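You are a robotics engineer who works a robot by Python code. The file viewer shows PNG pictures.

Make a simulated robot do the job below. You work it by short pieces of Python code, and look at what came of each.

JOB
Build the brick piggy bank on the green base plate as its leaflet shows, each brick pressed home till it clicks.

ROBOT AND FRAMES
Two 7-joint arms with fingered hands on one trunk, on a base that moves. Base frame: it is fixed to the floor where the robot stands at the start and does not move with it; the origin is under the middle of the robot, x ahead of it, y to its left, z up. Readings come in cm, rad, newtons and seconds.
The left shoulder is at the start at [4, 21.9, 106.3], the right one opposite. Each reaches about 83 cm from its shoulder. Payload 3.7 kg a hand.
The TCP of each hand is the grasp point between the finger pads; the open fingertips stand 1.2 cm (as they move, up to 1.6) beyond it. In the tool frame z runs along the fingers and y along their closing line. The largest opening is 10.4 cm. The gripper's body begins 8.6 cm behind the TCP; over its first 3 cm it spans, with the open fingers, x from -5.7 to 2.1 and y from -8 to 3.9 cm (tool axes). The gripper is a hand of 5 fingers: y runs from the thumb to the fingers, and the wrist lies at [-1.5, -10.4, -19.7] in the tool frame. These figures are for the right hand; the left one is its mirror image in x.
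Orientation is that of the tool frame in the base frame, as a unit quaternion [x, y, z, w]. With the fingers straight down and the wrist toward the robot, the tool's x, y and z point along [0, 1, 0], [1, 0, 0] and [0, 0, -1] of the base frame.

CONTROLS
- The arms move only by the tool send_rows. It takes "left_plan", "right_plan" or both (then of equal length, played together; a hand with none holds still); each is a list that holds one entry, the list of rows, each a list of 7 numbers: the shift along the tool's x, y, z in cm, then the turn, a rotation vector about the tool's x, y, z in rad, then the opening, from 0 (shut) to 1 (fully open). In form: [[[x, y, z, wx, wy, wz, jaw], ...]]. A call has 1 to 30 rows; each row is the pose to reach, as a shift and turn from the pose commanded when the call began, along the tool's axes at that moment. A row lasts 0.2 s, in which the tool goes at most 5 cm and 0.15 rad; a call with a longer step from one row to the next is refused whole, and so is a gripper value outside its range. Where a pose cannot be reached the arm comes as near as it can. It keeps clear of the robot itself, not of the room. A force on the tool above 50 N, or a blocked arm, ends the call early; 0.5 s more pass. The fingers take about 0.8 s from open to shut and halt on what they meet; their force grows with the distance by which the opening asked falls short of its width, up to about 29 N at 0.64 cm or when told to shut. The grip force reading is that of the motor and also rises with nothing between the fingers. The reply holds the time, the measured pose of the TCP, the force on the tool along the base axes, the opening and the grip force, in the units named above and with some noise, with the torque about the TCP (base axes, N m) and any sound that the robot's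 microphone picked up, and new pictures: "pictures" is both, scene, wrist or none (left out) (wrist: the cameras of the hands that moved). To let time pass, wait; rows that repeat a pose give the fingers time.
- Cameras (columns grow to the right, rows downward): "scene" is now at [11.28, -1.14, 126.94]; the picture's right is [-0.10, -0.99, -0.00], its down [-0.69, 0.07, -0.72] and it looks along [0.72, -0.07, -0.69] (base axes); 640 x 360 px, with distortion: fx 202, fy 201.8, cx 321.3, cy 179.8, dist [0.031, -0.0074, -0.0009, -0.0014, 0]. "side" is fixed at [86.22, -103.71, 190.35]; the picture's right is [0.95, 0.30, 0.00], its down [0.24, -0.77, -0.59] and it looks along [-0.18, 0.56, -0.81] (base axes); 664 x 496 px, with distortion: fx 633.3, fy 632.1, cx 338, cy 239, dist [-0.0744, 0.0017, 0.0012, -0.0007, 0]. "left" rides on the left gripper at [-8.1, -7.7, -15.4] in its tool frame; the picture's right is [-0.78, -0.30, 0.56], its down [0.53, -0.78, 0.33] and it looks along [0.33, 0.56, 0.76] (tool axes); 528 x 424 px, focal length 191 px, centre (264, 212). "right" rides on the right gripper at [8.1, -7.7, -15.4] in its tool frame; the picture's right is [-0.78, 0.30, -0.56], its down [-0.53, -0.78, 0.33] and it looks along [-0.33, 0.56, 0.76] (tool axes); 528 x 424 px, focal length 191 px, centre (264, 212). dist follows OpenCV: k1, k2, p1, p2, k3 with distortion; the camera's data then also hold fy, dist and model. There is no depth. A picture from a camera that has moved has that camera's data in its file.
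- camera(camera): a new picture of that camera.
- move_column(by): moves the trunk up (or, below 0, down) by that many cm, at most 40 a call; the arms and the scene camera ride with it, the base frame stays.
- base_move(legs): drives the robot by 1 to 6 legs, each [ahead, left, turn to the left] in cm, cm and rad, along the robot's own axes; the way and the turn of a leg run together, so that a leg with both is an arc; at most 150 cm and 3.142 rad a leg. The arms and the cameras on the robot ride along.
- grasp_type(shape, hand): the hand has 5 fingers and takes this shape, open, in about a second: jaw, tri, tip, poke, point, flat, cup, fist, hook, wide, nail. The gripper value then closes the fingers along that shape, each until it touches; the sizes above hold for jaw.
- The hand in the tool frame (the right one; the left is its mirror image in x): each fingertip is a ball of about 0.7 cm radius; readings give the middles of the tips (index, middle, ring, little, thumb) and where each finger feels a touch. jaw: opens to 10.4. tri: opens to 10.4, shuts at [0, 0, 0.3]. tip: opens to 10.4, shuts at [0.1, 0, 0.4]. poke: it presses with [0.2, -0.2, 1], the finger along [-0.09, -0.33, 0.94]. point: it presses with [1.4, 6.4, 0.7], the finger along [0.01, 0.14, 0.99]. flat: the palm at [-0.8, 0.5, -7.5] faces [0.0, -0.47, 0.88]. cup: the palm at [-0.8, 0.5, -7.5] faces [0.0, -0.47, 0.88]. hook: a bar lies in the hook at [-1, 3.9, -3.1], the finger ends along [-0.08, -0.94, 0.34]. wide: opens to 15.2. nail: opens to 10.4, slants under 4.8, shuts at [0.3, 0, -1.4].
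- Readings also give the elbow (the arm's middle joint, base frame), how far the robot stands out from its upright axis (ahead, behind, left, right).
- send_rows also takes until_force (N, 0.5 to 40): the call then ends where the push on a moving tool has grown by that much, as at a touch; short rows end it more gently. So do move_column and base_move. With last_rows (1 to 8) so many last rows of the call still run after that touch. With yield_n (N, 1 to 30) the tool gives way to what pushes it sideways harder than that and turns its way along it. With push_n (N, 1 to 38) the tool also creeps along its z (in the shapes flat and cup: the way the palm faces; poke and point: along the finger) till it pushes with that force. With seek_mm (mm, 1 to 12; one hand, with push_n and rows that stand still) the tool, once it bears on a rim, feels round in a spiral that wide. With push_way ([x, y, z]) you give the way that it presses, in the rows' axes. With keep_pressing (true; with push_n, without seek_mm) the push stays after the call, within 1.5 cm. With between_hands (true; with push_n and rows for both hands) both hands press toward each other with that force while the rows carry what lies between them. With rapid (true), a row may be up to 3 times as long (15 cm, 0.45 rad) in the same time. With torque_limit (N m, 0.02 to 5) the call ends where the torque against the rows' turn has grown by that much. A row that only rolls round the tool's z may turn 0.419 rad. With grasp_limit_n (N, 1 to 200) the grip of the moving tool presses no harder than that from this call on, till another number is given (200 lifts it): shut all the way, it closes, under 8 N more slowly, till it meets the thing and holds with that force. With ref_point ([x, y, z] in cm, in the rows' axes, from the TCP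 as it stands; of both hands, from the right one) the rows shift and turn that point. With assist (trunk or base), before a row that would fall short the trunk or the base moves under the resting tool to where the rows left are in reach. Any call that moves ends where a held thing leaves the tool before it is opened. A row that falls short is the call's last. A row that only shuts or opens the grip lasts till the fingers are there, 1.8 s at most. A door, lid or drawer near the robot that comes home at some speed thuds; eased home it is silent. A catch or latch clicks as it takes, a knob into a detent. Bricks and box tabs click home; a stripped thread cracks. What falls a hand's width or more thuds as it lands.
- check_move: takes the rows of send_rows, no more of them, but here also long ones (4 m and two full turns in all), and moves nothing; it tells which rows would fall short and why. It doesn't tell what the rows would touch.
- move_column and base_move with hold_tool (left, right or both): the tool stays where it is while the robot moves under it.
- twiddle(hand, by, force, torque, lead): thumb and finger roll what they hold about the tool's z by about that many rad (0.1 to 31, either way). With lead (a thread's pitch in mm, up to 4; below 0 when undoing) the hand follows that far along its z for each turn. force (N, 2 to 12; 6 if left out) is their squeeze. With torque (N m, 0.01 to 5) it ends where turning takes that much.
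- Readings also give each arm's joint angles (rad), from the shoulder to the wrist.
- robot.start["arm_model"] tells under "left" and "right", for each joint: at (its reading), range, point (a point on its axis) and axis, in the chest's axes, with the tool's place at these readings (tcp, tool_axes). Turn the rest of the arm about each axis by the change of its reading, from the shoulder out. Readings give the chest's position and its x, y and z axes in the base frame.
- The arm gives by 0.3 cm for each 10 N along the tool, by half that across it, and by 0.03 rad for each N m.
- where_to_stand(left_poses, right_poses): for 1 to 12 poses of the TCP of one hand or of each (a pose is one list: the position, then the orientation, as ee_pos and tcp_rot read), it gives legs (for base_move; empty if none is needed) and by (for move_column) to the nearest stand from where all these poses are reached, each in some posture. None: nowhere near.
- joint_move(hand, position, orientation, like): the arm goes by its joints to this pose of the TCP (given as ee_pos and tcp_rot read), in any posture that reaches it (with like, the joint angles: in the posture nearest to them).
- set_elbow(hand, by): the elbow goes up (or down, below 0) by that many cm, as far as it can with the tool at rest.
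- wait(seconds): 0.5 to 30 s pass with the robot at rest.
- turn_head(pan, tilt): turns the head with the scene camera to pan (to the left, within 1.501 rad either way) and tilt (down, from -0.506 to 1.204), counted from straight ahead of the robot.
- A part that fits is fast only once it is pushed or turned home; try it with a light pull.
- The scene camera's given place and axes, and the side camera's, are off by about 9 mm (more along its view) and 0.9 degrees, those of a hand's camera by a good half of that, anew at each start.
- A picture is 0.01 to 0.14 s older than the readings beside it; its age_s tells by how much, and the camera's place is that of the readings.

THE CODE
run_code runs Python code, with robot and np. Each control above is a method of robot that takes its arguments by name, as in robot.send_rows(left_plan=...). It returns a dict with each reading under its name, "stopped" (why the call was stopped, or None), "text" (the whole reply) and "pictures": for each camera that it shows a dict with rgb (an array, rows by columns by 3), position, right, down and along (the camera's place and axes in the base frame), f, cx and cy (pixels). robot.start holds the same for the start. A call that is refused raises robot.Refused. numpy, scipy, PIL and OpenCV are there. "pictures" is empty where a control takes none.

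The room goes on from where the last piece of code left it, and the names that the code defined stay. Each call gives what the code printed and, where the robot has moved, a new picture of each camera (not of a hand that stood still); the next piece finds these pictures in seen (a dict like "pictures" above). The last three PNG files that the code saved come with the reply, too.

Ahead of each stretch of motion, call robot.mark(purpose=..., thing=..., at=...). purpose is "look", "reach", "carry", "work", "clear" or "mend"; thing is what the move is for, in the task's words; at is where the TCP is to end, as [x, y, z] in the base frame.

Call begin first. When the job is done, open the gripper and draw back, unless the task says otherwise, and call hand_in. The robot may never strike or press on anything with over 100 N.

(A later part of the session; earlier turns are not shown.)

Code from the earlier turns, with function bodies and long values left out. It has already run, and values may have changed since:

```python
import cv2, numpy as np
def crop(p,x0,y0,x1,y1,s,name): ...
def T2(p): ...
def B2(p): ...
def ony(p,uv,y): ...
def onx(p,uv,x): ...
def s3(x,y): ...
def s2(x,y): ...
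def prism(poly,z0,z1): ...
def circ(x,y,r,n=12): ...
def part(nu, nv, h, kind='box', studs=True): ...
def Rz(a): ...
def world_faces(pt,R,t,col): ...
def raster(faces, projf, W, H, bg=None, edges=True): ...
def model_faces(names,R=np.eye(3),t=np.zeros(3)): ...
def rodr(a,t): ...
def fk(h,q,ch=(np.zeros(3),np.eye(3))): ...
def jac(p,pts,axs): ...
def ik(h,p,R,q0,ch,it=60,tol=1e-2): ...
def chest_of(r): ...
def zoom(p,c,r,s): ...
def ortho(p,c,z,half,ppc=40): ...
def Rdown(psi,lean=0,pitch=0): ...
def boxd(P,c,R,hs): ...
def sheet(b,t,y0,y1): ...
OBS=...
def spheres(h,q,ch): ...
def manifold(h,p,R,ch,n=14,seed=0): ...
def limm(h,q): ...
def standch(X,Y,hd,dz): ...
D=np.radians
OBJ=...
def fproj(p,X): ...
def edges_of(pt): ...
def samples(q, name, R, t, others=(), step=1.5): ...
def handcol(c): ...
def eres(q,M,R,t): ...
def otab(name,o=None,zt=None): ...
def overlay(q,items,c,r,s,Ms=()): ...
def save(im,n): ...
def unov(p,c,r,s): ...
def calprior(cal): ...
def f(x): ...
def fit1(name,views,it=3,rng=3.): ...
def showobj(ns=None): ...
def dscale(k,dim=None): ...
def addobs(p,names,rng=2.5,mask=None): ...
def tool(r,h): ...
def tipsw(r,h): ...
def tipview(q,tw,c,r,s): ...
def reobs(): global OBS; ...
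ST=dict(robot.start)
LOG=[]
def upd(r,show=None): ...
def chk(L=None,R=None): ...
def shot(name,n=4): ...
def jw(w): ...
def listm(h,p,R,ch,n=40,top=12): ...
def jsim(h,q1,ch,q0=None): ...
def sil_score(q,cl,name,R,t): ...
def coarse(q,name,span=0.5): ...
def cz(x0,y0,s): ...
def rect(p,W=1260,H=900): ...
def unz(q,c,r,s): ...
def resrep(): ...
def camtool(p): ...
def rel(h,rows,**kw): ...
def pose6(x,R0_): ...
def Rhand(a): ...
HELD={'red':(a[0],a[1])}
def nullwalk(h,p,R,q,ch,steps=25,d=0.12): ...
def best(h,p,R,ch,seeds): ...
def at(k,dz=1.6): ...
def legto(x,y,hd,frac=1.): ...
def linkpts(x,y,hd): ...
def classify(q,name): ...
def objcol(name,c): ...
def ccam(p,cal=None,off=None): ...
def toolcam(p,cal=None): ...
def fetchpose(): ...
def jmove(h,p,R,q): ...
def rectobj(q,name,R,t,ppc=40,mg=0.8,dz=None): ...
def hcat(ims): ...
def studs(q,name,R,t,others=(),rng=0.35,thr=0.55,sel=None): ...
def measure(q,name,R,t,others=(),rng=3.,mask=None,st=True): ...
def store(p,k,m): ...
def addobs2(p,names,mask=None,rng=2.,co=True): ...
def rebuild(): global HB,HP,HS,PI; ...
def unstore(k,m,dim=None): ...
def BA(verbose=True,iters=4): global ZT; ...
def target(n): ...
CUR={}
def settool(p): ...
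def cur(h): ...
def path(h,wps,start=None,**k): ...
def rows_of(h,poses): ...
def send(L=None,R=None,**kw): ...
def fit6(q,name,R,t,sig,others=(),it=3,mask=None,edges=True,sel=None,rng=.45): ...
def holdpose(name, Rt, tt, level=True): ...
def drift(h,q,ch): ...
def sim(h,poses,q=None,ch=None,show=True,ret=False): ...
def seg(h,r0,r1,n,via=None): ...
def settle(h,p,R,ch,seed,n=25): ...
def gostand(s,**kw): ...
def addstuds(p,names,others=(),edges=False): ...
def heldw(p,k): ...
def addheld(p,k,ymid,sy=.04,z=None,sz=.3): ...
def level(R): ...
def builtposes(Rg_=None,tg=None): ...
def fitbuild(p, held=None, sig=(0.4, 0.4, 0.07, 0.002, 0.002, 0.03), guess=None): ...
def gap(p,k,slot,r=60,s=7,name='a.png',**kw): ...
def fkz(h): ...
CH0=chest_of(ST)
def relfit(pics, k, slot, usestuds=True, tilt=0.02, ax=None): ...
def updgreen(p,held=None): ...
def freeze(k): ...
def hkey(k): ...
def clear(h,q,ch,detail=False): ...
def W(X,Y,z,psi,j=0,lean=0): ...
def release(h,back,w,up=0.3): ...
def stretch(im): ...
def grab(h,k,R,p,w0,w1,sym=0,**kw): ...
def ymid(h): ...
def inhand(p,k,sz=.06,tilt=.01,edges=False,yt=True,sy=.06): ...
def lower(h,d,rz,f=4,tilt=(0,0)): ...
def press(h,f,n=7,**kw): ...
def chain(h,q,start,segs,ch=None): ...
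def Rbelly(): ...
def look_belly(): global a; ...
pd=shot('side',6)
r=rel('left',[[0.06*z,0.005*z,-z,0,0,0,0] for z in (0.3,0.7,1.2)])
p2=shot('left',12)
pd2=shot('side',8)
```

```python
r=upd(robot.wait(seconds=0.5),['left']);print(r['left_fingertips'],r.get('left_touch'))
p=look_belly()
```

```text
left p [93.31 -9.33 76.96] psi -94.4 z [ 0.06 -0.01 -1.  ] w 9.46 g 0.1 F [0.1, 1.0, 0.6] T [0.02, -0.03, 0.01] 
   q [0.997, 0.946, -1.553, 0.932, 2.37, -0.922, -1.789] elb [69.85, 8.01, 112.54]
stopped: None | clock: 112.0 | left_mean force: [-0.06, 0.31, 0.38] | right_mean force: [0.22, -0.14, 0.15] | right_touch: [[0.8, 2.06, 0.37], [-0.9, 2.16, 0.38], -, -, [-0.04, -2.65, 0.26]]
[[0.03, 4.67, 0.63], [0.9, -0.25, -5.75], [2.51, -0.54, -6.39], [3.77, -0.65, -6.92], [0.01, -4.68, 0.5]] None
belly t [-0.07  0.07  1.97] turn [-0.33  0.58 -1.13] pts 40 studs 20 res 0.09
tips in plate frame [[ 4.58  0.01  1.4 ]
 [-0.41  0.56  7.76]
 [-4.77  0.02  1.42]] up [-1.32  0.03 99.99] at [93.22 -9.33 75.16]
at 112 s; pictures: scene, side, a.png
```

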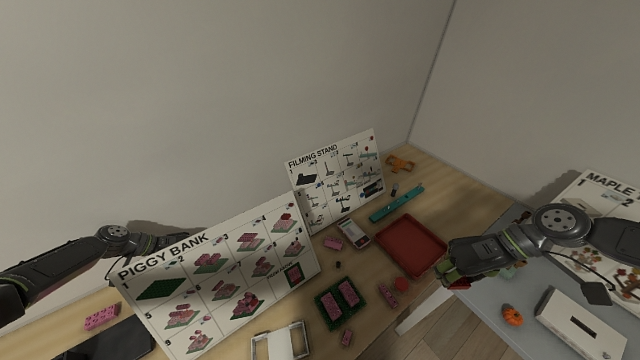

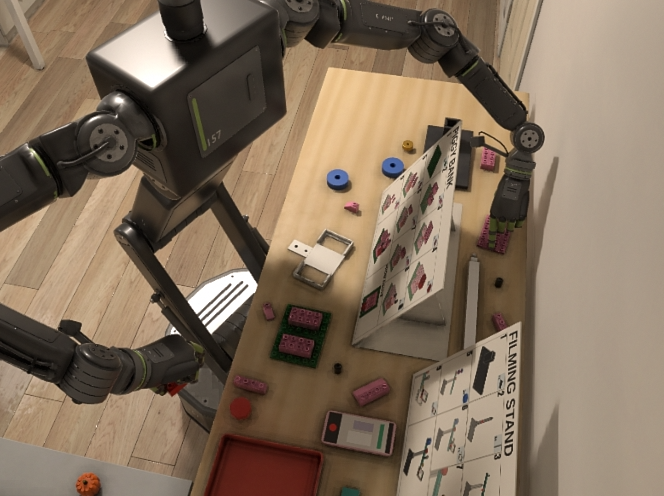

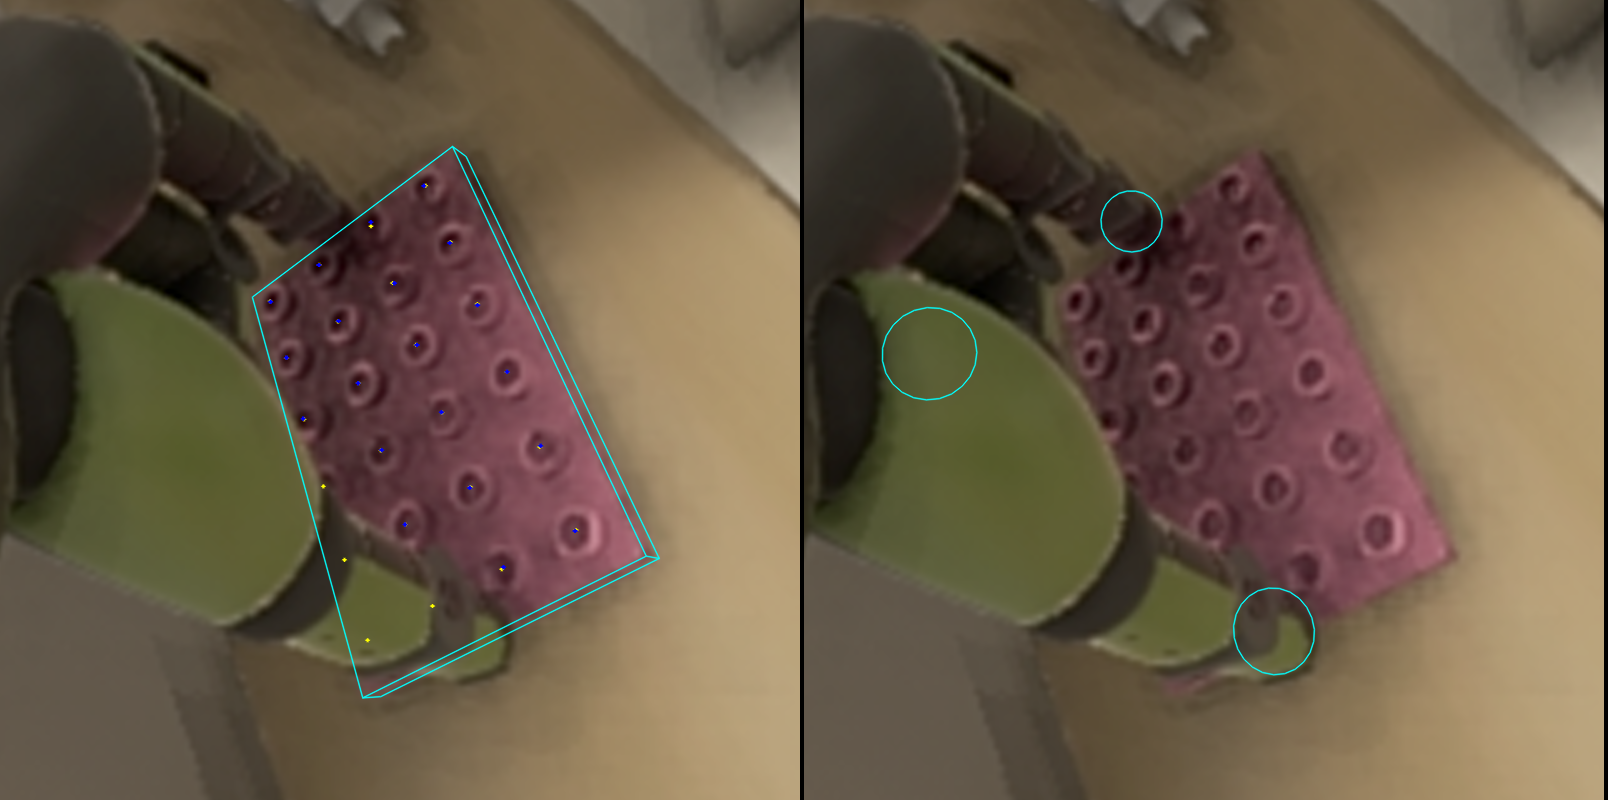

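```python
for k,v in OBS.items(): print(k,np.round(v[0],1),np.round(v[2],1))
print(T2(np.r_[93.22,-9.33,75]),[ (k,T2(np.r_[OBJ[k][:2],75])[:2]) for k in OBJ])
```

```text
leaf [ 72.4 -32.2  88.3] [15.1 21.   0.3]
fs [ 85.9 -78.5  88.2] [15.1 21.5  0.3]
foot [ 74.5 -32.2  75.2] [ 9.6 21.   0.3]
strut [ 79.3 -32.2  84.9] [10.1 17.   0.3]
post [79.3  9.5 78.5] [2.  2.  3.6]
wall [151.5   0.  100. ] [ 50. 300. 100.]
table [ 70.9 -50.   73. ] [28.4 83.   2. ]
gray [  -7 -126   50] [50. 40. 38.]
[ 91.8  -18.68  75.  ] [('green', array([ 54.33, -53.11])), ('A', array([88.64,  4.67])), ('B', array([91.22, -4.35])), ('C', array([ 55.95, -67.88])), ('belly', array([ 91.96, -17.9 ])), ('red', array([ 49.93, -18.69])), ('a14', array([ 47.35, -66.08])), ('b14', array([ 94.66, -43.71])), ('slope', array([ 70.55, -62.52])), ('ear1', array([ 57.89, -17.74])), ('ear2', array([ 46.43, -49.48])), ('black1', array([ 63.29, -59.24])), ('black2', array([ 93.33, -32.48])), ('green_13', array([ 54.28, -53.4 ])), ('belly_14', array([ 91.82, -17.47]))]
at 112 s; pictures: none, as the robot has not moved
```

```python
ch=chest_of(ST);q0=np.array(ST['left_joint angles']);st0=tool(ST,'left')
for X,Y in((91.8,-18.7),(91.8,-14),(91.8,-10),(91.8,-6)):
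    print('--',X,Y)
    for psi in(-115,-105,-75,-60,-45,-30,-15,0):
        wp=[W(X,Y,76.5,psi,0,0)]
        P_=path('left',wp,start=st0,v=2,w=.1);P_+=[P_[-1]]*6
        q,worst,short,lm=sim('left',P_,q=q0,ch=ch,show=False,ret=True)
        print(psi,np.round(q,2),'lim',round(lm,2),'short',round(short,1),{k:v[:2] for k,v in worst.items() if k!='table' and v[0]<5})
```

```text
-- 91.8 -18.7
-115 [ 0.99  0.65 -1.28  0.42  2.06 -1.41 -2.11] lim 0.38 short 0.0 {'leaf': (-0.7, 8), 'wall': (-1.3, 13)}
-105 [ 0.94  0.77 -1.29  0.63  2.13 -1.25 -1.91] lim 0.53 short 0.0 {'leaf': (0.9, 8), 'wall': (0.3, 13)}
-75 [ 0.84  0.99 -1.32  1.06  2.14 -0.76 -1.35] lim 0.52 short 0.0 {'leaf': (3.0, 10), 'strut': (3.5, 26), 'wall': (3.5, 13)}
-60 [ 0.85  1.06 -1.41  1.22  2.02 -0.51 -0.98] lim 0.52 short 0.0 {'leaf': (2.3, 11), 'strut': (1.4, 26), 'wall': (3.5, 18)}
-45 [ 0.99  1.1  -1.66  1.35  1.64 -0.28 -0.3 ] lim 0.52 short 0.0 {'leaf': (0.8, 11), 'strut': (0.8, 26), 'wall': (3.5, 18)}
-30 [ 0.92  1.12 -1.58  1.46  0.85 -0.36  0.66] lim 0.52 short 0.0 {'leaf': (-1.1, 12), 'strut': (0.6, 26), 'wall': (3.5, 18)}
-15 [ 0.77  1.09 -1.38  1.53  0.53 -0.59  1.09] lim 0.52 short 0.0 {'leaf': (-2.9, 12), 'strut': (0.4, 26), 'wall': (3.6, 18)}
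0 [ 0.71  1.05 -1.29  1.57  0.41 -0.82  1.36] lim 0.52 short 0.0 {'leaf': (-4.0, 11), 'strut': (-0.8, 13), 'wall': (3.6, 18)}
-- 91.8 -14
-115 [ 0.98  0.68 -1.26  0.31  2.07 -1.48 -2.22] lim 0.27 short 0.0 {'leaf': (0.9, 8), 'wall': (-1.5, 13)}
-105 [ 0.91  0.81 -1.26  0.57  2.14 -1.31 -2.01] lim 0.52 short 0.0 {'leaf': (3.3, 9), 'wall': (0.1, 13)}
-75 [ 0.77  1.04 -1.24  1.01  2.2  -0.83 -1.47] lim 0.52 short 0.0 {'leaf': (3.4, 9), 'strut': (4.8, 31), 'wall': (3.5, 13)}
-60 [ 0.74  1.12 -1.28  1.18  2.13 -0.58 -1.15] lim 0.52 short 0.0 {'leaf': (2.9, 26), 'strut': (3.9, 26), 'wall': (3.5, 18)}
-45 [ 0.85  1.18 -1.5   1.32  1.89 -0.33 -0.63] lim 0.52 short 0.0 {'leaf': (2.3, 26), 'strut': (1.4, 26), 'wall': (3.5, 18)}
-30 [ 0.93  1.2  -1.65  1.44  1.03 -0.26  0.48] lim 0.52 short 0.0 {'leaf': (1.8, 13), 'strut': (0.7, 26), 'wall': (3.6, 18)}
-15 [ 0.74  1.19 -1.39  1.52  0.58 -0.48  1.04] lim 0.52 short 0.0 {'leaf': (-0.1, 13), 'strut': (0.4, 26), 'wall': (3.6, 18)}
0 [ 0.66  1.15 -1.28  1.57  0.43 -0.72  1.35] lim 0.52 short 0.0 {'leaf': (-2.4, 12), 'strut': (0.3, 26), 'wall': (3.6, 18)}
-- 91.8 -10
-115 [ 0.97  0.7  -1.2   0.22  2.03 -1.53 -2.32] lim 0.18 short 0.4 {'leaf': (2.4, 7), 'wall': (-1.3, 13)}
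-105 [ 0.9   0.82 -1.2   0.44  2.12 -1.39 -2.11] lim 0.41 short 0.0 {'leaf': (3.3, 9), 'wall': (-0.1, 13)}
-75 [ 0.7   1.07 -1.15  0.94  2.23 -0.9  -1.57] lim 0.52 short 0.0 {'leaf': (3.6, 9), 'strut': (4.9, 31), 'wall': (3.5, 13)}
-60 [ 0.65  1.16 -1.18  1.12  2.21 -0.64 -1.29] lim 0.52 short 0.0 {'leaf': (3.5, 9), 'strut': (4.9, 31), 'wall': (3.5, 18)}
-45 [ 0.7   1.22 -1.32  1.27  2.07 -0.38 -0.88] lim 0.52 short 0.0 {'leaf': (2.8, 26), 'strut': (4.5, 26), 'wall': (3.5, 18)}
-30 [ 0.95  1.26 -1.7   1.4   1.38 -0.18  0.13] lim 0.52 short 0.0 {'leaf': (2.1, 26), 'strut': (2.2, 26), 'wall': (3.6, 13)}
-15 [ 0.72  1.25 -1.41  1.49  0.65 -0.38  0.98] lim 0.52 short 0.0 {'leaf': (2.0, 26), 'strut': (1.1, 26), 'wall': (3.6, 18)}
0 [ 0.63  1.22 -1.28  1.55  0.45 -0.62  1.33] lim 0.52 short 0.0 {'leaf': (0.2, 13), 'strut': (0.6, 26), 'wall': (3.6, 18)}
-- 91.8 -6
-115 [ 0.88  0.79 -0.95  0.33  1.83 -1.57 -2.31] lim 0.1 short 1.3 {'leaf': (2.8, 7), 'wall': (-1.0, 13)}
-105 [ 0.94  0.74 -1.17  0.13  2.09 -1.51 -2.3 ] lim 0.09 short 0.1 {'leaf': (3.4, 9), 'wall': (-0.3, 13)}
-75 [ 0.64  1.08 -1.05  0.85  2.24 -0.99 -1.67] lim 0.5 short 0.0 {'leaf': (3.6, 9), 'wall': (3.4, 13)}
-60 [ 0.56  1.18 -1.07  1.04  2.27 -0.72 -1.41] lim 0.48 short 0.0 {'leaf': (3.7, 9), 'strut': (4.9, 31), 'wall': (3.5, 18)}
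-45 [ 0.55  1.25 -1.15  1.21  2.2  -0.46 -1.07] lim 0.52 short 0.0 {'leaf': (3.5, 9), 'strut': (4.9, 31), 'wall': (3.5, 18)}
-30 [ 0.79  1.3  -1.53  1.34  1.86 -0.2  -0.41] lim 0.52 short 0.0 {'leaf': (3.1, 26), 'strut': (4.9, 31), 'wall': (3.6, 13)}
-15 [ 0.72  1.31 -1.45  1.45  0.76 -0.28  0.87] lim 0.52 short 0.0 {'leaf': (2.2, 26), 'strut': (3.3, 26), 'wall': (3.6, 13)}
0 [ 0.59  1.29 -1.28  1.52  0.48 -0.51  1.3 ] lim 0.52 short 0.0 {'leaf': (1.9, 26), 'strut': (1.9, 26), 'wall': (3.6, 18)}
at 112 s; pictures: none, as the robot has not moved
```

```python
Rt,tt=target('belly');pt=tt+[0,0,0.7];print(tt,T2(tt))
for s in [(31,-31,-27),(28,-40,-20),(25,-45,-10),(25,-50,0),(20,-55,0)]:
    chs=standch(*s,17)
    for psi in(3.7,-176.3):
        print('stand',s,'psi',psi)
        try: listm('left',pt,Rdown(D(psi)),chs,n=30,top=3)
        except Exception as e: print(e)
```

```text
[ 59.41 -47.36  77.57] [ 54.33 -53.11  77.57]
stand (31, -31, -27) psi 3.7
   [ 0.43 -0.1  -1.42  1.58 -0.23 -1.91  1.75] elb [ 56.16 -18.24  94.92] lim 0.1 {'leaf': (6.9, 28), 'self': (0.2, 3)}
   [ 0.8  -0.11 -1.78  1.58 -2.86  1.9  -0.98] elb [ 64.2  -21.68 101.13] lim 0.0 {'leaf': (6.9, 28), 'self': (3.0, 3)}
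   [ 0.84 -0.12 -1.82  1.58  0.34 -1.89  2.21] elb [ 64.87 -22.25 102.08] lim 0.12 {'leaf': (6.9, 28), 'self': (3.3, 3)}
stand (31, -31, -27) psi -176.3
   [ 0.75 -0.03 -1.22  1.18  1.33 -1.57 -1.64] elb [ 65.15 -19.35 100.69] lim 0.37 {'leaf': (5.2, 14), 'strut': (7.3, 14), 'self': (4.1, 3)}
   [ 1.28 -0.08 -2.08  1.18 -0.91  1.01  1.38] elb [ 71.94 -23.29 113.42] lim 0.32 {'leaf': (5.2, 13), 'strut': (7.2, 13), 'self': (7.7, 3)}
   [ 1.33 -0.1  -2.16  1.18 -0.81  0.97  1.34] elb [ 71.91 -24.1  114.65] lim 0.3 {'leaf': (5.2, 13), 'strut': (7.1, 13), 'self': (7.6, 3)}
stand (28, -40, -20) psi 3.7
   [ 0.19  0.07 -1.24  1.85  2.68  1.8  -1.71] elb [ 47.5  -17.79  92.17] lim 0.18 {'leaf': (6.9, 28), 'self': (2.5, 8)}
   [ 0.31  0.11 -1.36  1.85 -0.33 -1.86  1.57] elb [ 51.3  -17.68  93.2 ] lim 0.15 {'leaf': (6.9, 28), 'self': (4.7, 3)}
   [ 0.84  0.09 -1.86  1.85  0.25 -1.88  2.16] elb [ 63.77 -21.49 101.59] lim 0.13 {'leaf': (6.9, 28), 'self': (5.6, 13)}
stand (28, -40, -20) psi -176.3
   [ 0.74  0.13 -1.25  1.37  1.37 -1.63 -1.7 ] elb [ 62.7  -19.83 100.22] lim 0.37 {'leaf': (5.2, 14), 'strut': (7.2, 14), 'self': (6.7, 3)}
   [ 0.81  0.15 -1.37  1.37  1.47 -1.55 -1.68] elb [ 64.36 -19.63 101.87] lim 0.46 {'leaf': (5.2, 14), 'strut': (7.2, 14), 'self': (7.6, 3)}
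   [ 1.35  0.04 -2.16  1.37 -0.91  0.98  1.29] elb [ 70.78 -24.42 115.21] lim 0.41 {'leaf': (5.2, 13), 'strut': (7.1, 13)}
stand (25, -45, -10) psi 3.7
   [ 0.3   0.17 -1.31  1.9  -0.32 -1.72  1.39] elb [ 44.84 -17.86  93.2 ] lim 0.29 {'leaf': (6.9, 28), 'self': (5.4, 8)}
   [ 0.46  0.2  -1.47  1.9  -0.17 -1.76  1.56] elb [ 49.27 -17.32  95.11] lim 0.24 {'leaf': (6.9, 28), 'self': (5.9, 9)}
   [ 0.84  0.16 -1.85  1.9   0.17 -1.76  1.98] elb [ 58.27 -18.98 101.79] lim 0.24 {'leaf': (6.9, 28), 'self': (6.2, 13)}
stand (25, -45, -10) psi -176.3
   [ 0.94  0.1  -1.52  1.28  1.59 -1.55 -1.85] elb [ 60.57 -21.15 104.54] lim 0.46 {'leaf': (5.2, 14), 'strut': (7.1, 14), 'self': (7.8, 3)}
   [ 1.32  0.01 -2.11  1.28 -0.97  1.14  1.16] elb [ 65.16 -24.24 114.29] lim 0.41 {'leaf': (5.2, 13), 'strut': (7.1, 13)}
   [ 1.35 -0.02 -2.17  1.28 -0.9   1.11  1.13] elb [ 65.35 -24.94 115.34] lim 0.39 {'leaf': (5.3, 13), 'strut': (7.1, 13)}
stand (25, -50, 0) psi 3.7
   [ 0.26  0.22 -1.3   1.95 -0.3  -1.62  1.24] elb [ 39.68 -19.07  93.1 ] lim 0.39 {'leaf': (6.9, 28), 'self': (4.8, 9)}
   [ 0.55  0.25 -1.59  1.95 -0.1  -1.68  1.54] elb [ 47.22 -17.26  96.69] lim 0.33 {'leaf': (6.9, 28), 'self': (5.6, 12)}
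   [ 0.79  0.22 -1.82  1.95  0.08 -1.68  1.79] elb [ 52.8  -17.58 100.8 ] lim 0.33 {'leaf': (6.9, 28), 'self': (5.7, 12)}
stand (25, -50, 0) psi -176.3
   [ 0.99  0.05 -1.63  1.27  1.65 -1.56 -1.96] elb [ 58.05 -22.53 105.89] lim 0.45 {'leaf': (5.2, 14), 'strut': (7.1, 14), 'self': (7.4, 3)}
   [ 1.3  -0.04 -2.1   1.27 -1.03  1.23  1.08] elb [ 61.91 -24.82 113.88] lim 0.36 {'leaf': (5.3, 13), 'strut': (7.1, 13)}
   [ 1.37 -0.08 -2.21  1.27 -0.9   1.16  1.03] elb [ 62.41 -26.02 115.76] lim 0.32 {'leaf': (5.4, 13), 'strut': (7.1, 13)}
stand (20, -55, 0) psi 3.7
   [ 0.33  0.36 -1.2   1.97 -0.16 -1.51  1.2 ] elb [ 36.62 -20.06  94.76] lim 0.5 {'leaf': (6.9, 28), 'self': (7.0, 9)}
   [ 0.68  0.42 -1.58  1.97  0.03 -1.53  1.55] elb [ 44.57 -17.56 100.02] lim 0.47 {'leaf': (7.0, 28)}
   [ 0.94  0.38 -1.86  1.97  0.17 -1.51  1.81] elb [ 49.98 -18.05 105.  ] lim 0.5 {'leaf': (6.9, 28)}
stand (20, -55, 0) psi -176.3
   [ 1.12  0.13 -1.74  1.19  1.79 -1.53 -2.14] elb [ 55.08 -25.42 109.09] lim 0.48 {'leaf': (5.4, 14), 'strut': (7.1, 14)}
   [ 1.29  0.07 -2.06  1.19 -1.05  1.34  0.93] elb [ 57.2  -26.93 113.74] lim 0.47 {'leaf': (5.4, 13), 'strut': (7.1, 13)}
   [ 1.41 -0.01 -2.28  1.19 -0.82  1.22  0.84] elb [ 58.18 -29.04 116.9 ] lim 0.29 {'leaf': (5.5, 13), 'strut': (7.1, 13)}
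at 112 s; pictures: none, as the robot has not moved
```

```python
ch=chest_of(ST);q0=np.array(ST['left_joint angles']);st0=tool(ST,'left')
for ln in(0,-6,-10):
    print('lean',ln)
    q,s=chain('left',q0,st0,[[W(91.8,-18.7,78,-90,.9,3),W(91.8,-18.7,78,-50,.31,ln),W(91.8,-18.7,76.8,-50,.31,ln)]],ch)
q,s=chain('left',q,s,[[W(91.5,-14,76.8,-101,.31,5)],[W(91.5,-14,78,-100,.31,5),W(91.5,-14,78,-56,.7,0),W(91.5,-14,75.5,-56,.7,0)]],ch)
qg,sg=q,s
Rp=Rdown(D(-176.3))
segs=[[W(91.5,-14,80,-57),W(90,-15,92,-70),W(87.5,-22,106.5,-92),W(74,-38,109.5,-105),W(61,-48,97,-135)],[(pt+[0,0,7],Rdown(D(-172)),0),(pt+[0,0,1.2],Rp,0)],[(pt,Rp,0)]*1]
q,s=chain('left',qg,sg,segs[:2],ch)
q=sim('left',[(pt,Rp,0)]*25,q=q,ch=ch)
```

```text
lean 0
left 8 rows; q [ 1.01  1.1  -1.68  1.32  1.89 -0.32 -0.61] elb [ 67.94  11.99 114.43] lim 0.54  {'leaf': (1.3, 11, 7), 'strut': (1.0, 26, 7), 'wall': (3.5, 18, 5)}
lean -6
left 8 rows; q [ 0.92  1.07 -1.52  1.22  2.11 -0.46 -0.82] elb [ 67.66  11.65 113.04] lim 0.54  {'leaf': (2.5, 26, 6), 'strut': (2.6, 26, 7), 'wall': (3.2, 18, 5)}
lean -10
left 8 rows; q [ 0.88  1.05 -1.45  1.14  2.2  -0.55 -0.9 ] elb [ 67.69  11.18 112.2 ] lim 0.54  {'leaf': (3.1, 26, 5), 'strut': (3.6, 26, 7), 'wall': (3.0, 17, 5)}
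left 9 rows; q [ 0.79  0.94 -1.12  0.84  2.1  -1.14 -1.91] elb [ 68.14   8.93 109.63] lim 0.65  {'leaf': (3.7, 26, 0), 'strut': (3.5, 26, 0), 'wall': (2.9, 13, 8)}
left 9 rows; q [ 0.6   1.1  -1.1   1.2   1.96 -0.55 -1.01] elb [ 64.4   13.48 110.58] lim 0.77  {'leaf': (1.9, 26, 6), 'strut': (2.8, 26, 8), 'wall': (3.3, 13, 0)}
left 20 rows; q [ 1.15  0.47 -1.27  1.87  1.64 -1.26 -0.71] elb [ 75.01  -6.38 111.79] lim 0.56  {'leaf': (-1.0, 26, 2), 'strut': (3.2, 26, 0), 'wall': (3.8, 18, 0)}
left 8 rows; q [ 0.98  0.02 -1.55  1.22  1.67 -1.36 -1.59] elb [ 69.56 -19.56 105.62] lim 0.42  {'leaf': (4.7, 5, 2), 'strut': (7.6, 9, 7), 'self': (6.8, 3, 7)}
left 25 rows; q [ 0.97  0.01 -1.57  1.18  1.66 -1.34 -1.62] elb [ 69.21 -19.74 105.26] lim 0.41  {'leaf': (5.2, 14, 0), 'strut': (7.3, 9, 0), 'self': (6.5, 3, 0)}
at 112 s; pictures: none, as the robot has not moved
```

```python
p=shot('left',10);a=fit6(toolcam(p),'belly',*HELD['belly'],[.3,.3,.2,.02,.02,.05],edges=False);t,R=camtool(p)
pw=R@a[1]+t;x=(R@a[0])[:,0];yw=np.arctan2(x[1],x[0]);print(pw,np.degrees(yw),t);OBJ['belly']=[pw[0],pw[1],yw]
CUR['left']=(t,R)
R1=Rdown(yw+D(45),D(-8));p1=pw+[0,0,2.75]-R1@np.array([0,0,0.55])+[0,0,-0.55]   # tips' middle 2.2 over the table
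print(p1)
P_=[(t+[0,0,.6],R,.93)]+path('left',[(t+[0,0,1.1],R@Rz(-D(8)),.8),(p1,R1,.31)],start=(t+[0,0,.6],R),j0=.93,v=2,w=.13)
sim('left',P_)
robot.mark(purpose='mend',thing='pink 4x6 plate (turn it for a grip across)',at=[float(v) for v in p1])
r=send(L=P_,grasp_limit_n=200)
print(ST['left_fingertips'])
p=shot('left',10);t,R=camtool(p);HELD['belly']=(R.T@Rz(yw),R.T@(pw-t));p=look_belly()
```

```text
belly t [-0.05  0.09  2.01] turn [-0.14  0.08  0.01] pts 40 studs 20 res 0.1
[93.23 -9.35 75.12] -94.10375734536005 [93.16 -9.23 77.13]
[93.29 -9.3  77.87]
left 9 rows; q [ 0.91  1.09 -1.48  1.22  2.12 -0.5  -0.8 ] elb [ 67.46  11.95 113.22] lim 0.53  {'leaf': (2.8, 26, 5), 'strut': (3.2, 26, 6), 'wall': (3.0, 18, 7)}
left p [93.27 -9.42 77.74] psi -49.6 z [-0.11 -0.09 -0.99] w 3.32 g 0.9 F [-0.1, 0.3, 0.3] T [0.02, -0.01, -0.02] 
   q [1.065, 1.082, -1.731, 1.216, 2.325, -0.449, -0.918] elb [68.62, 11.37, 115.02]
stopped: None | clock: 114.3 | right_touch: [[0.83, 2.09, 0.35], [-0.82, 2.14, 0.38], -, -, [0.0, -2.68, 0.31]] | left joints allow a turn about the tool's z of: [0.873, -0.175]
[[-0.14, 1.79, 0.13], [0.91, -0.35, -4.78], [2.5, -0.7, -5.64], [3.62, -0.77, -6.34], [-0.12, -1.93, 0.21]]
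belly t [ 0.42 -0.12  2.63] turn [-0.44 -0.59  0.58] pts 34 studs 17 res 0.12
tips in plate frame [[ 1.54  1.21  2.53]
 [-1.12  0.93  7.29]
 [-1.1  -1.41  2.49]] up [ 0.21  1.36 99.99] at [93.34 -9.32 75.19]
at 114 s; pictures: scene, left, side, a.png
```

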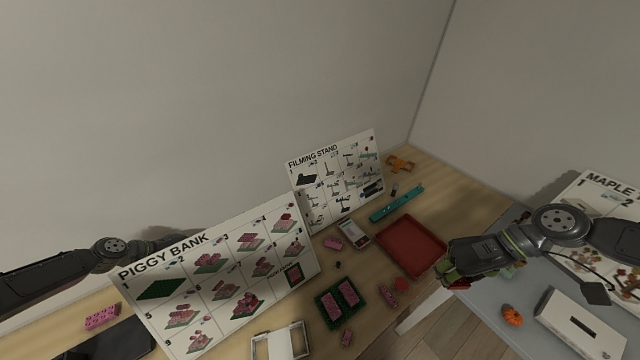

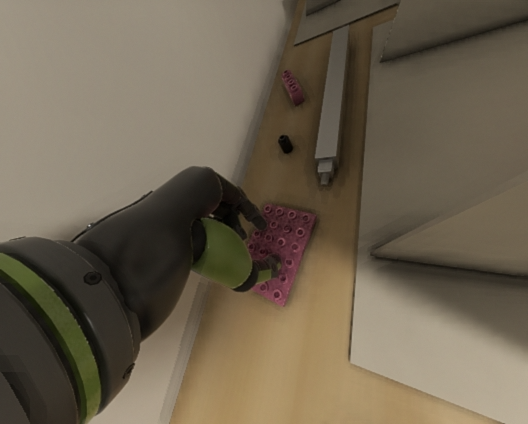

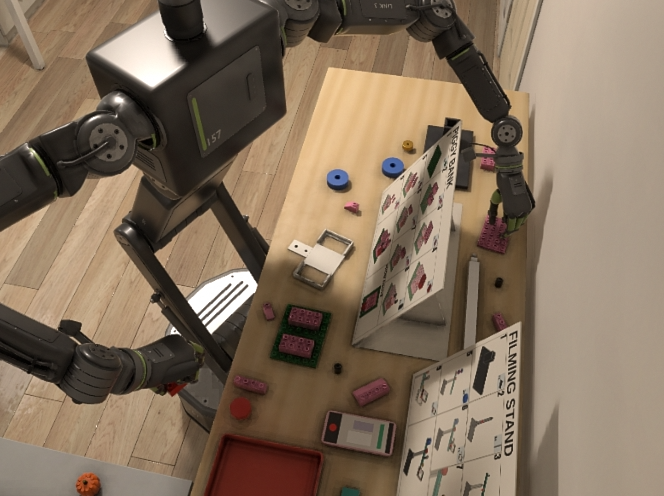

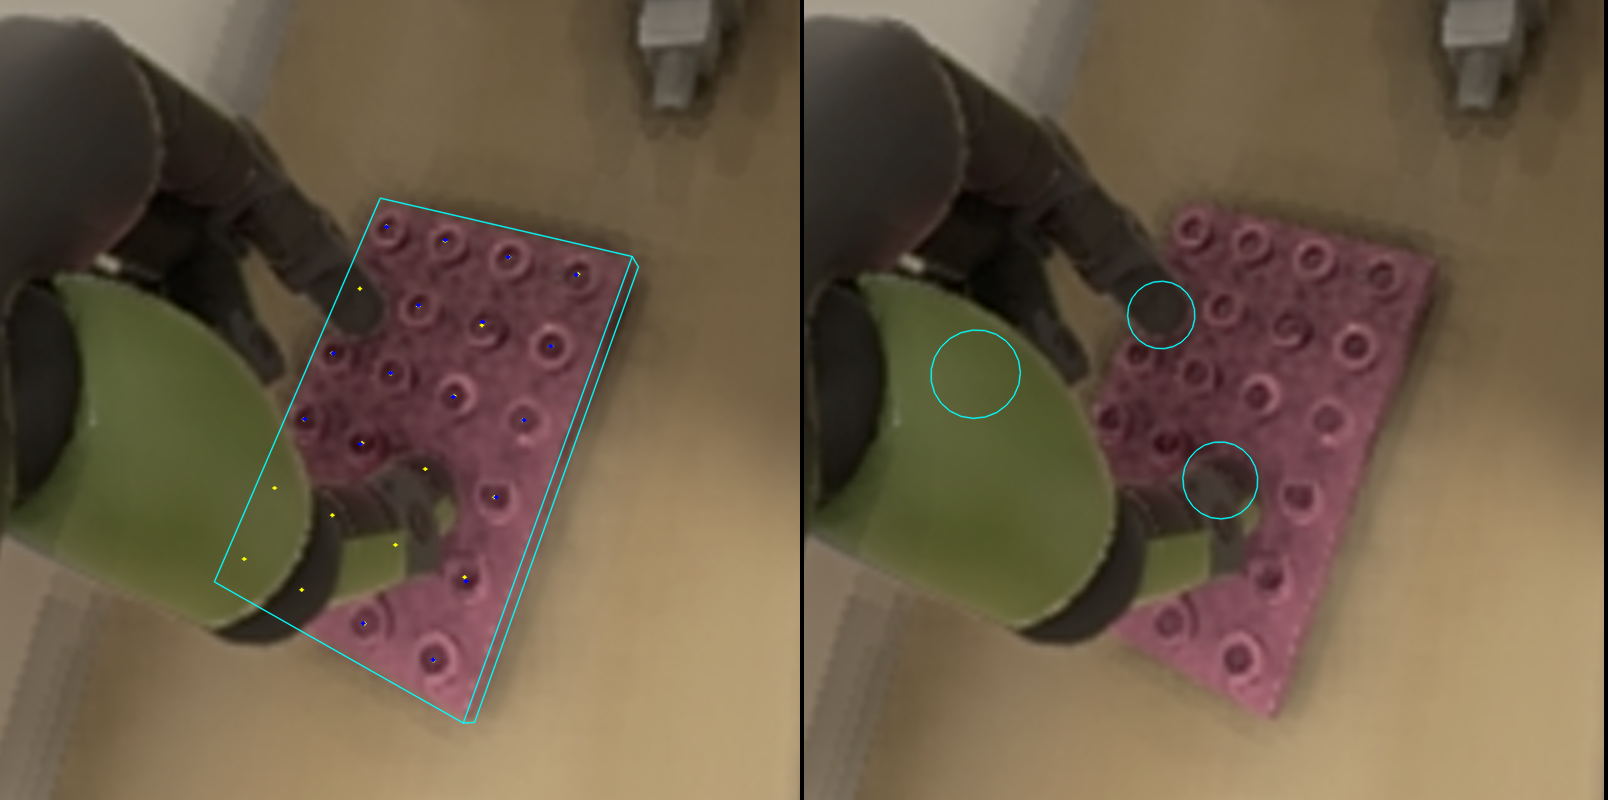

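```python
Rb,tb=HELD['belly']
rows=[list(Rb@np.array([-0.22,0.1,-z]))+[0,0,0,0.39] for z in (0.3,0.7,0.95,1.15,1.35,1.55,1.75)]
r=rel('left',rows,until_force=2);CUR.clear();print(ST['left_fingertips'])
HELD['belly']=(Rb,tb-Rb@np.array([-0.22,0.1,-1.2]));p=look_belly()
```

```text
left p [93.38 -9.19 77.16] psi -49.6 z [-0.11 -0.09 -0.99] w 3.95 g 0.1 F [0.6, 0.1, 0.6] T [0.03, 0.02, 0.01] 
   q [1.038, 1.072, -1.707, 1.187, 2.339, -0.459, -0.948] elb [68.76, 10.9, 114.45]
stopped: stopped in row 3 (left hand): the force on the tool changed by as much as was asked; the commanded pose now lies on the row's line, as far along as the tool got | clock: 115.5 | left_touch: [-, -, -, -, [0.19, -3.15, 1.24]] | right_touch: [[0.69, 2.09, 0.36], [-0.94, 2.06, 0.4], -, -, [0.02, -2.56, 0.26]] | left joints allow a turn about the tool's z of: [0.873, -0.175] | stopped in row 3 (left hand): the force on the tool changed by as much as was asked; the commanded pose now lies on the row's line, as far along as the tool got
[[-0.05, 2.66, 0.46], [0.88, -0.38, -4.67], [2.5, -0.7, -5.64], [3.66, -0.8, -6.24], [0.03, -2.75, 0.3]]
belly t [ 0.03 -0.03  2.09] turn [ 0.09  1.27 -0.48] pts 34 studs 17 res 0.14
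tips in plate frame [[ 1.81  2.02  1.6 ]
 [-1.51  1.13  6.56]
 [-2.11 -1.7   1.8 ]] up [-1.18 -0.44 99.99] at [93.22 -9.21 75.21]
at 115 s; pictures: scene, left, side, a.png
```

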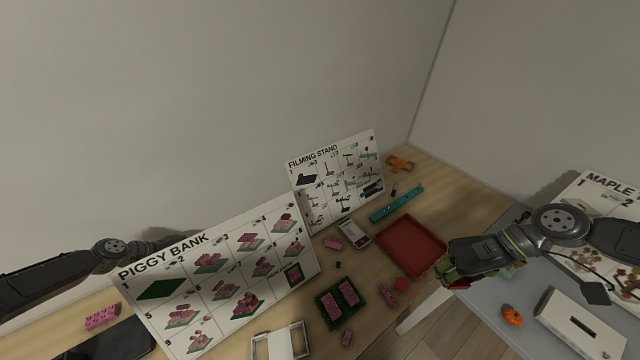

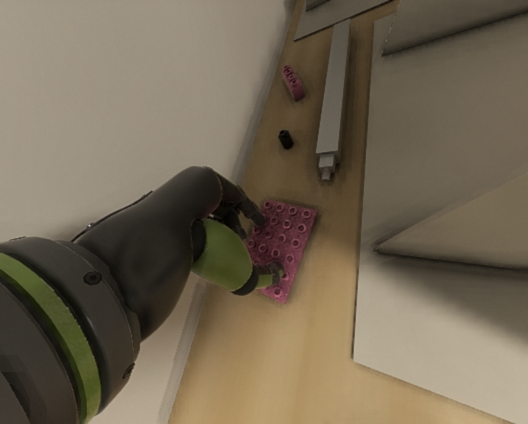

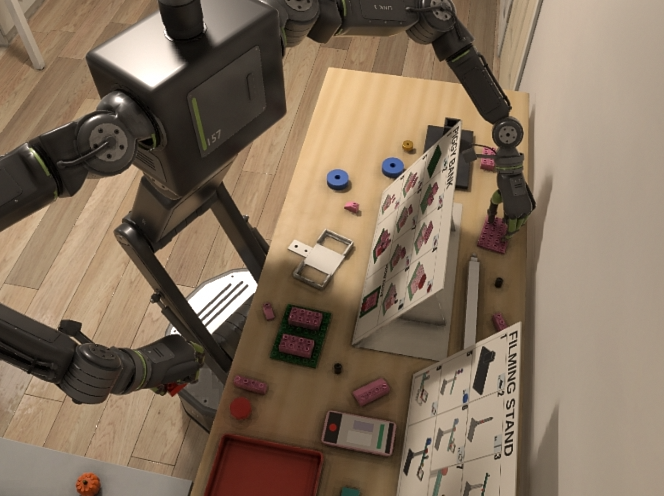

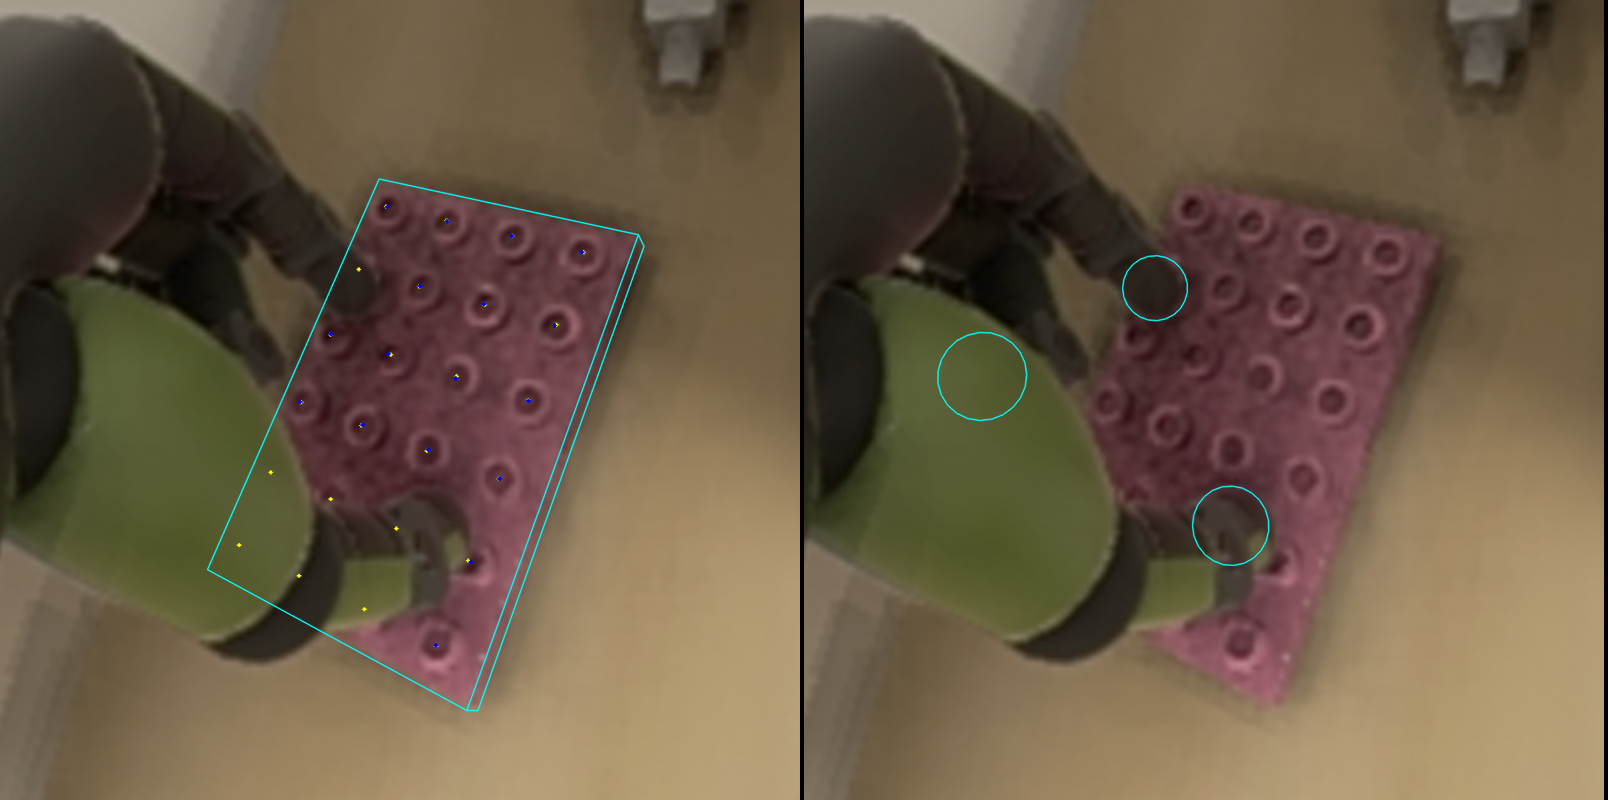

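```python
Rb,tb=HELD['belly'];d=Rb@np.array([0.28,0.0,0])
r=rel('left',[list(d+[0,0,-0.1])+[0,0,0,0.335]]*2+[list(d+[0,0,z])+[0,0,0,0.335] for z in(0.1,0.3,0.5,0.7,0.9)],until_force=3);CUR.clear();print(ST['left_fingertips'])
HELD['belly']=(Rb,tb-d-[0,0,.4]);p=look_belly()
if r.get('left_touch'): print([ (np.array(x)-a[1])@a[0] for x in r['left_touch'] if x])
```

```text
left p [93.31 -9.46 76.93] psi -49.6 z [-0.11 -0.09 -0.99] w 3.55 g 0.0 F [-0.6, -0.5, 0.8] T [-0.04, 0.02, 0.03] 
   q [1.028, 1.061, -1.702, 1.183, 2.334, -0.45, -0.944] elb [68.7, 11.12, 114.37]
stopped: stopped in row 7 (left hand): the force on the tool changed by as much as was asked; the commanded pose now lies on the row's line, as far along as the tool got | clock: 117.4 | left_touch: [[0.14, 2.85, 0.85], -, -, -, [0.06, -3.02, 0.8]] | right_touch: [[0.82, 2.08, 0.44], [-0.87, 2.15, 0.43], -, -, [0.0, -2.65, 0.38]] | left joints allow a turn about the tool's z of: [0.873, -0.175] | stopped in row 7 (left hand): the force on the tool changed by as much as was asked; the commanded pose now lies on the row's line, as far along as the tool got
[[-0.03, 2.41, 0.41], [0.88, -0.38, -4.67], [2.5, -0.7, -5.64], [3.66, -0.8, -6.24], [0.04, -2.41, 0.27]]
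belly t [ 0.35 -0.05  1.8 ] turn [-0.32 -1.37 -0.07] pts 34 studs 17 res 0.1
tips in plate frame [[ 1.91  1.6   1.39]
 [-1.11  0.8   6.35]
 [-1.59 -1.72  1.6 ]] up [ 0.2   1.77 99.98] at [93.4  -9.49 74.97]
[array([2.14, 1.98, 0.93]), array([-1.99, -2.19,  1.08])]
at 117 s; pictures: scene, left, side, a.png
```

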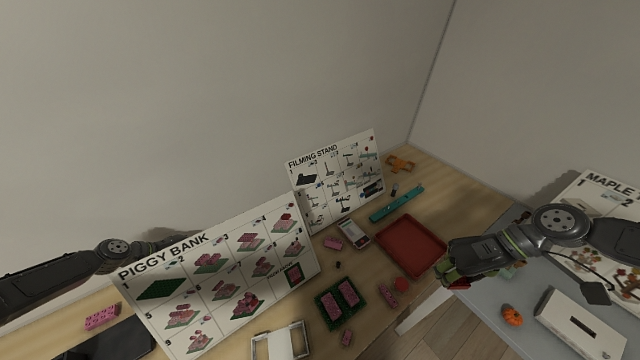

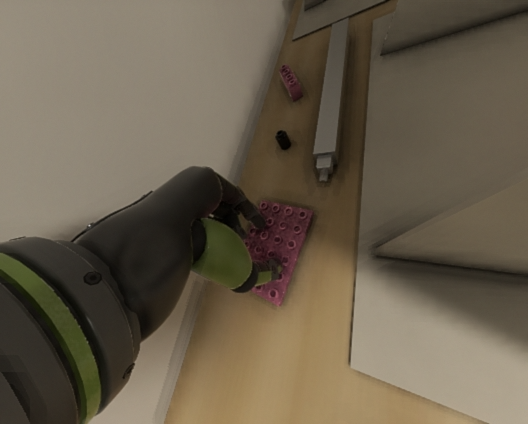

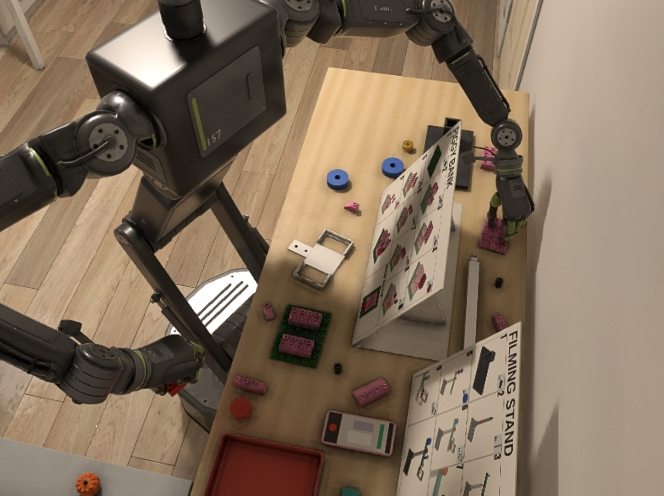

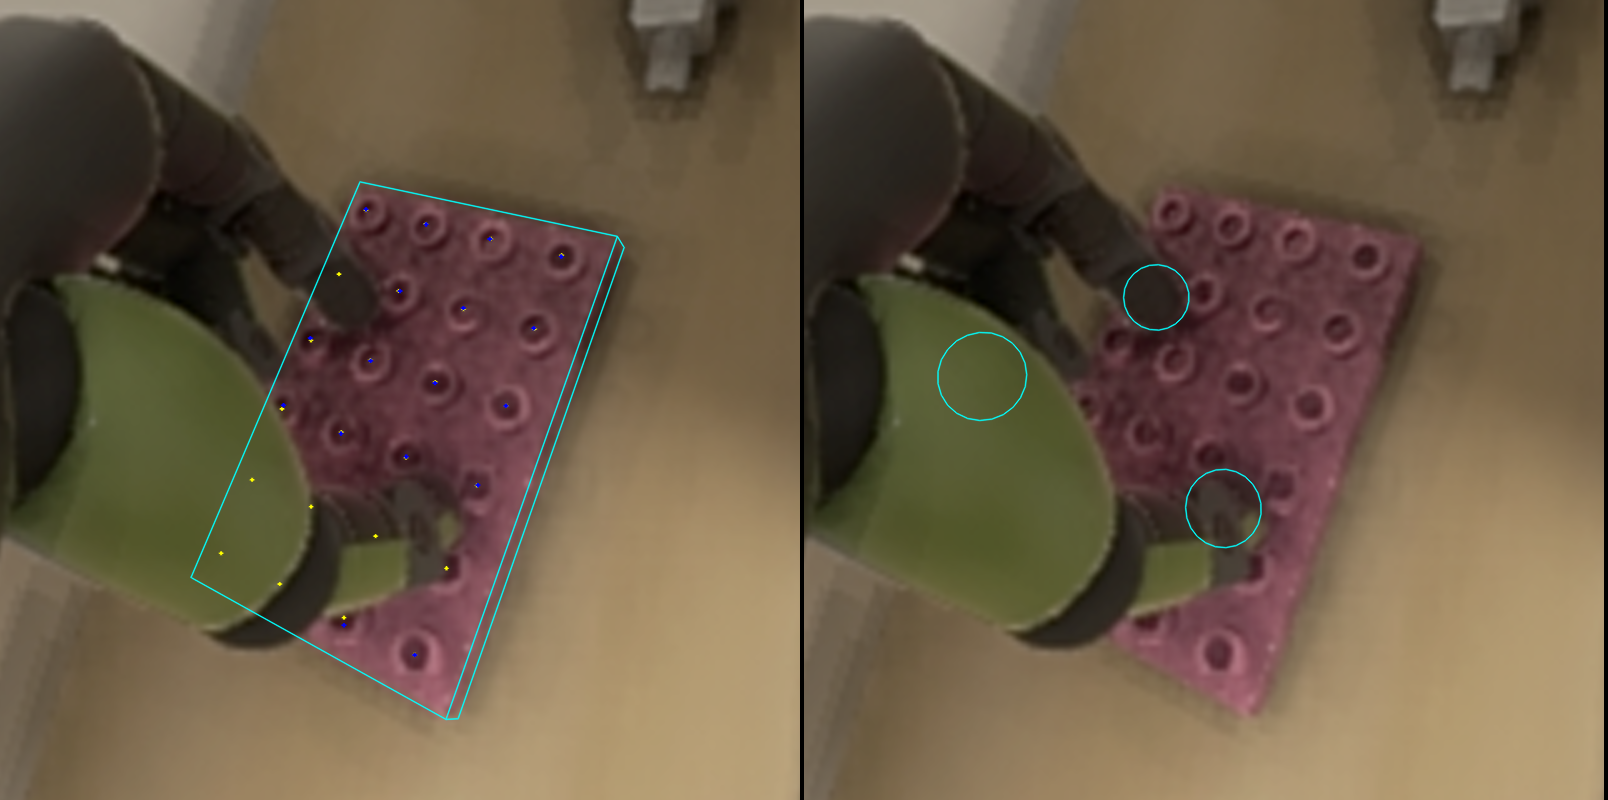

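```python
t,R=camtool(p);CUR['left']=(t,R)
e=B2((91.6,-14.5,t[2]))
P_=path('left',[(e,Rdown(D(-102),D(5)),.335)],v=2,w=.1);sim('left',P_)
r=send(L=P_,push_n=3);print(ST['left_fingertips'])
CUR.clear();p=look_belly();t,R=camtool(p);x=(R@a[0])[:,0];print('yaw',np.degrees(np.arctan2(x[1],x[0])))
```

```text
left 11 rows; q [ 0.83  0.94 -1.2   0.82  2.15 -1.14 -1.93] elb [ 68.71   8.53 110.07] lim 0.55  {'leaf': (3.1, 11, 0), 'strut': (3.2, 26, 0), 'wall': (2.6, 13, 10)}
left p [92.47 -5.22 76.92] psi -101.6 z [ 0.09 -0.02 -1.  ] w 3.46 g 0.0 F [0.0, -0.3, 6.0] T [-0.11, 0.04, 0.05] 
   q [0.918, 0.962, -1.414, 0.838, 2.304, -1.079, -1.963] elb [69.13, 8.77, 111.71]
stopped: None | clock: 120.1 | left_touch: [[-0.01, 2.41, 0.91], -, -, -, [-0.15, -3.06, 1.02]] | right_touch: [[0.76, 2.06, 0.38], [-0.88, 2.18, 0.36], -, -, [-0.01, -2.6, 0.26]] | left joints allow a turn about the tool's z of: [0.698, -0.873]
  (pose reset to reading)
[[-0.03, 2.41, 0.41], [0.93, -0.41, -4.78], [2.5, -0.7, -5.64], [3.66, -0.8, -6.24], [0.05, -2.62, 0.37]]
belly t [ 0.21 -0.21  1.95] turn [ -0.07 -10.97  -6.74] pts 32 studs 16 res 0.19
tips in plate frame [[ 2.29  1.35  1.49]
 [-0.28  0.17  6.76]
 [-1.73 -1.67  1.6 ]] up [-2.46  1.65 99.96] at [92.84 -5.   74.88]
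yaw -139.2342246764819
at 120 s; pictures: scene, left, side, a.png
```

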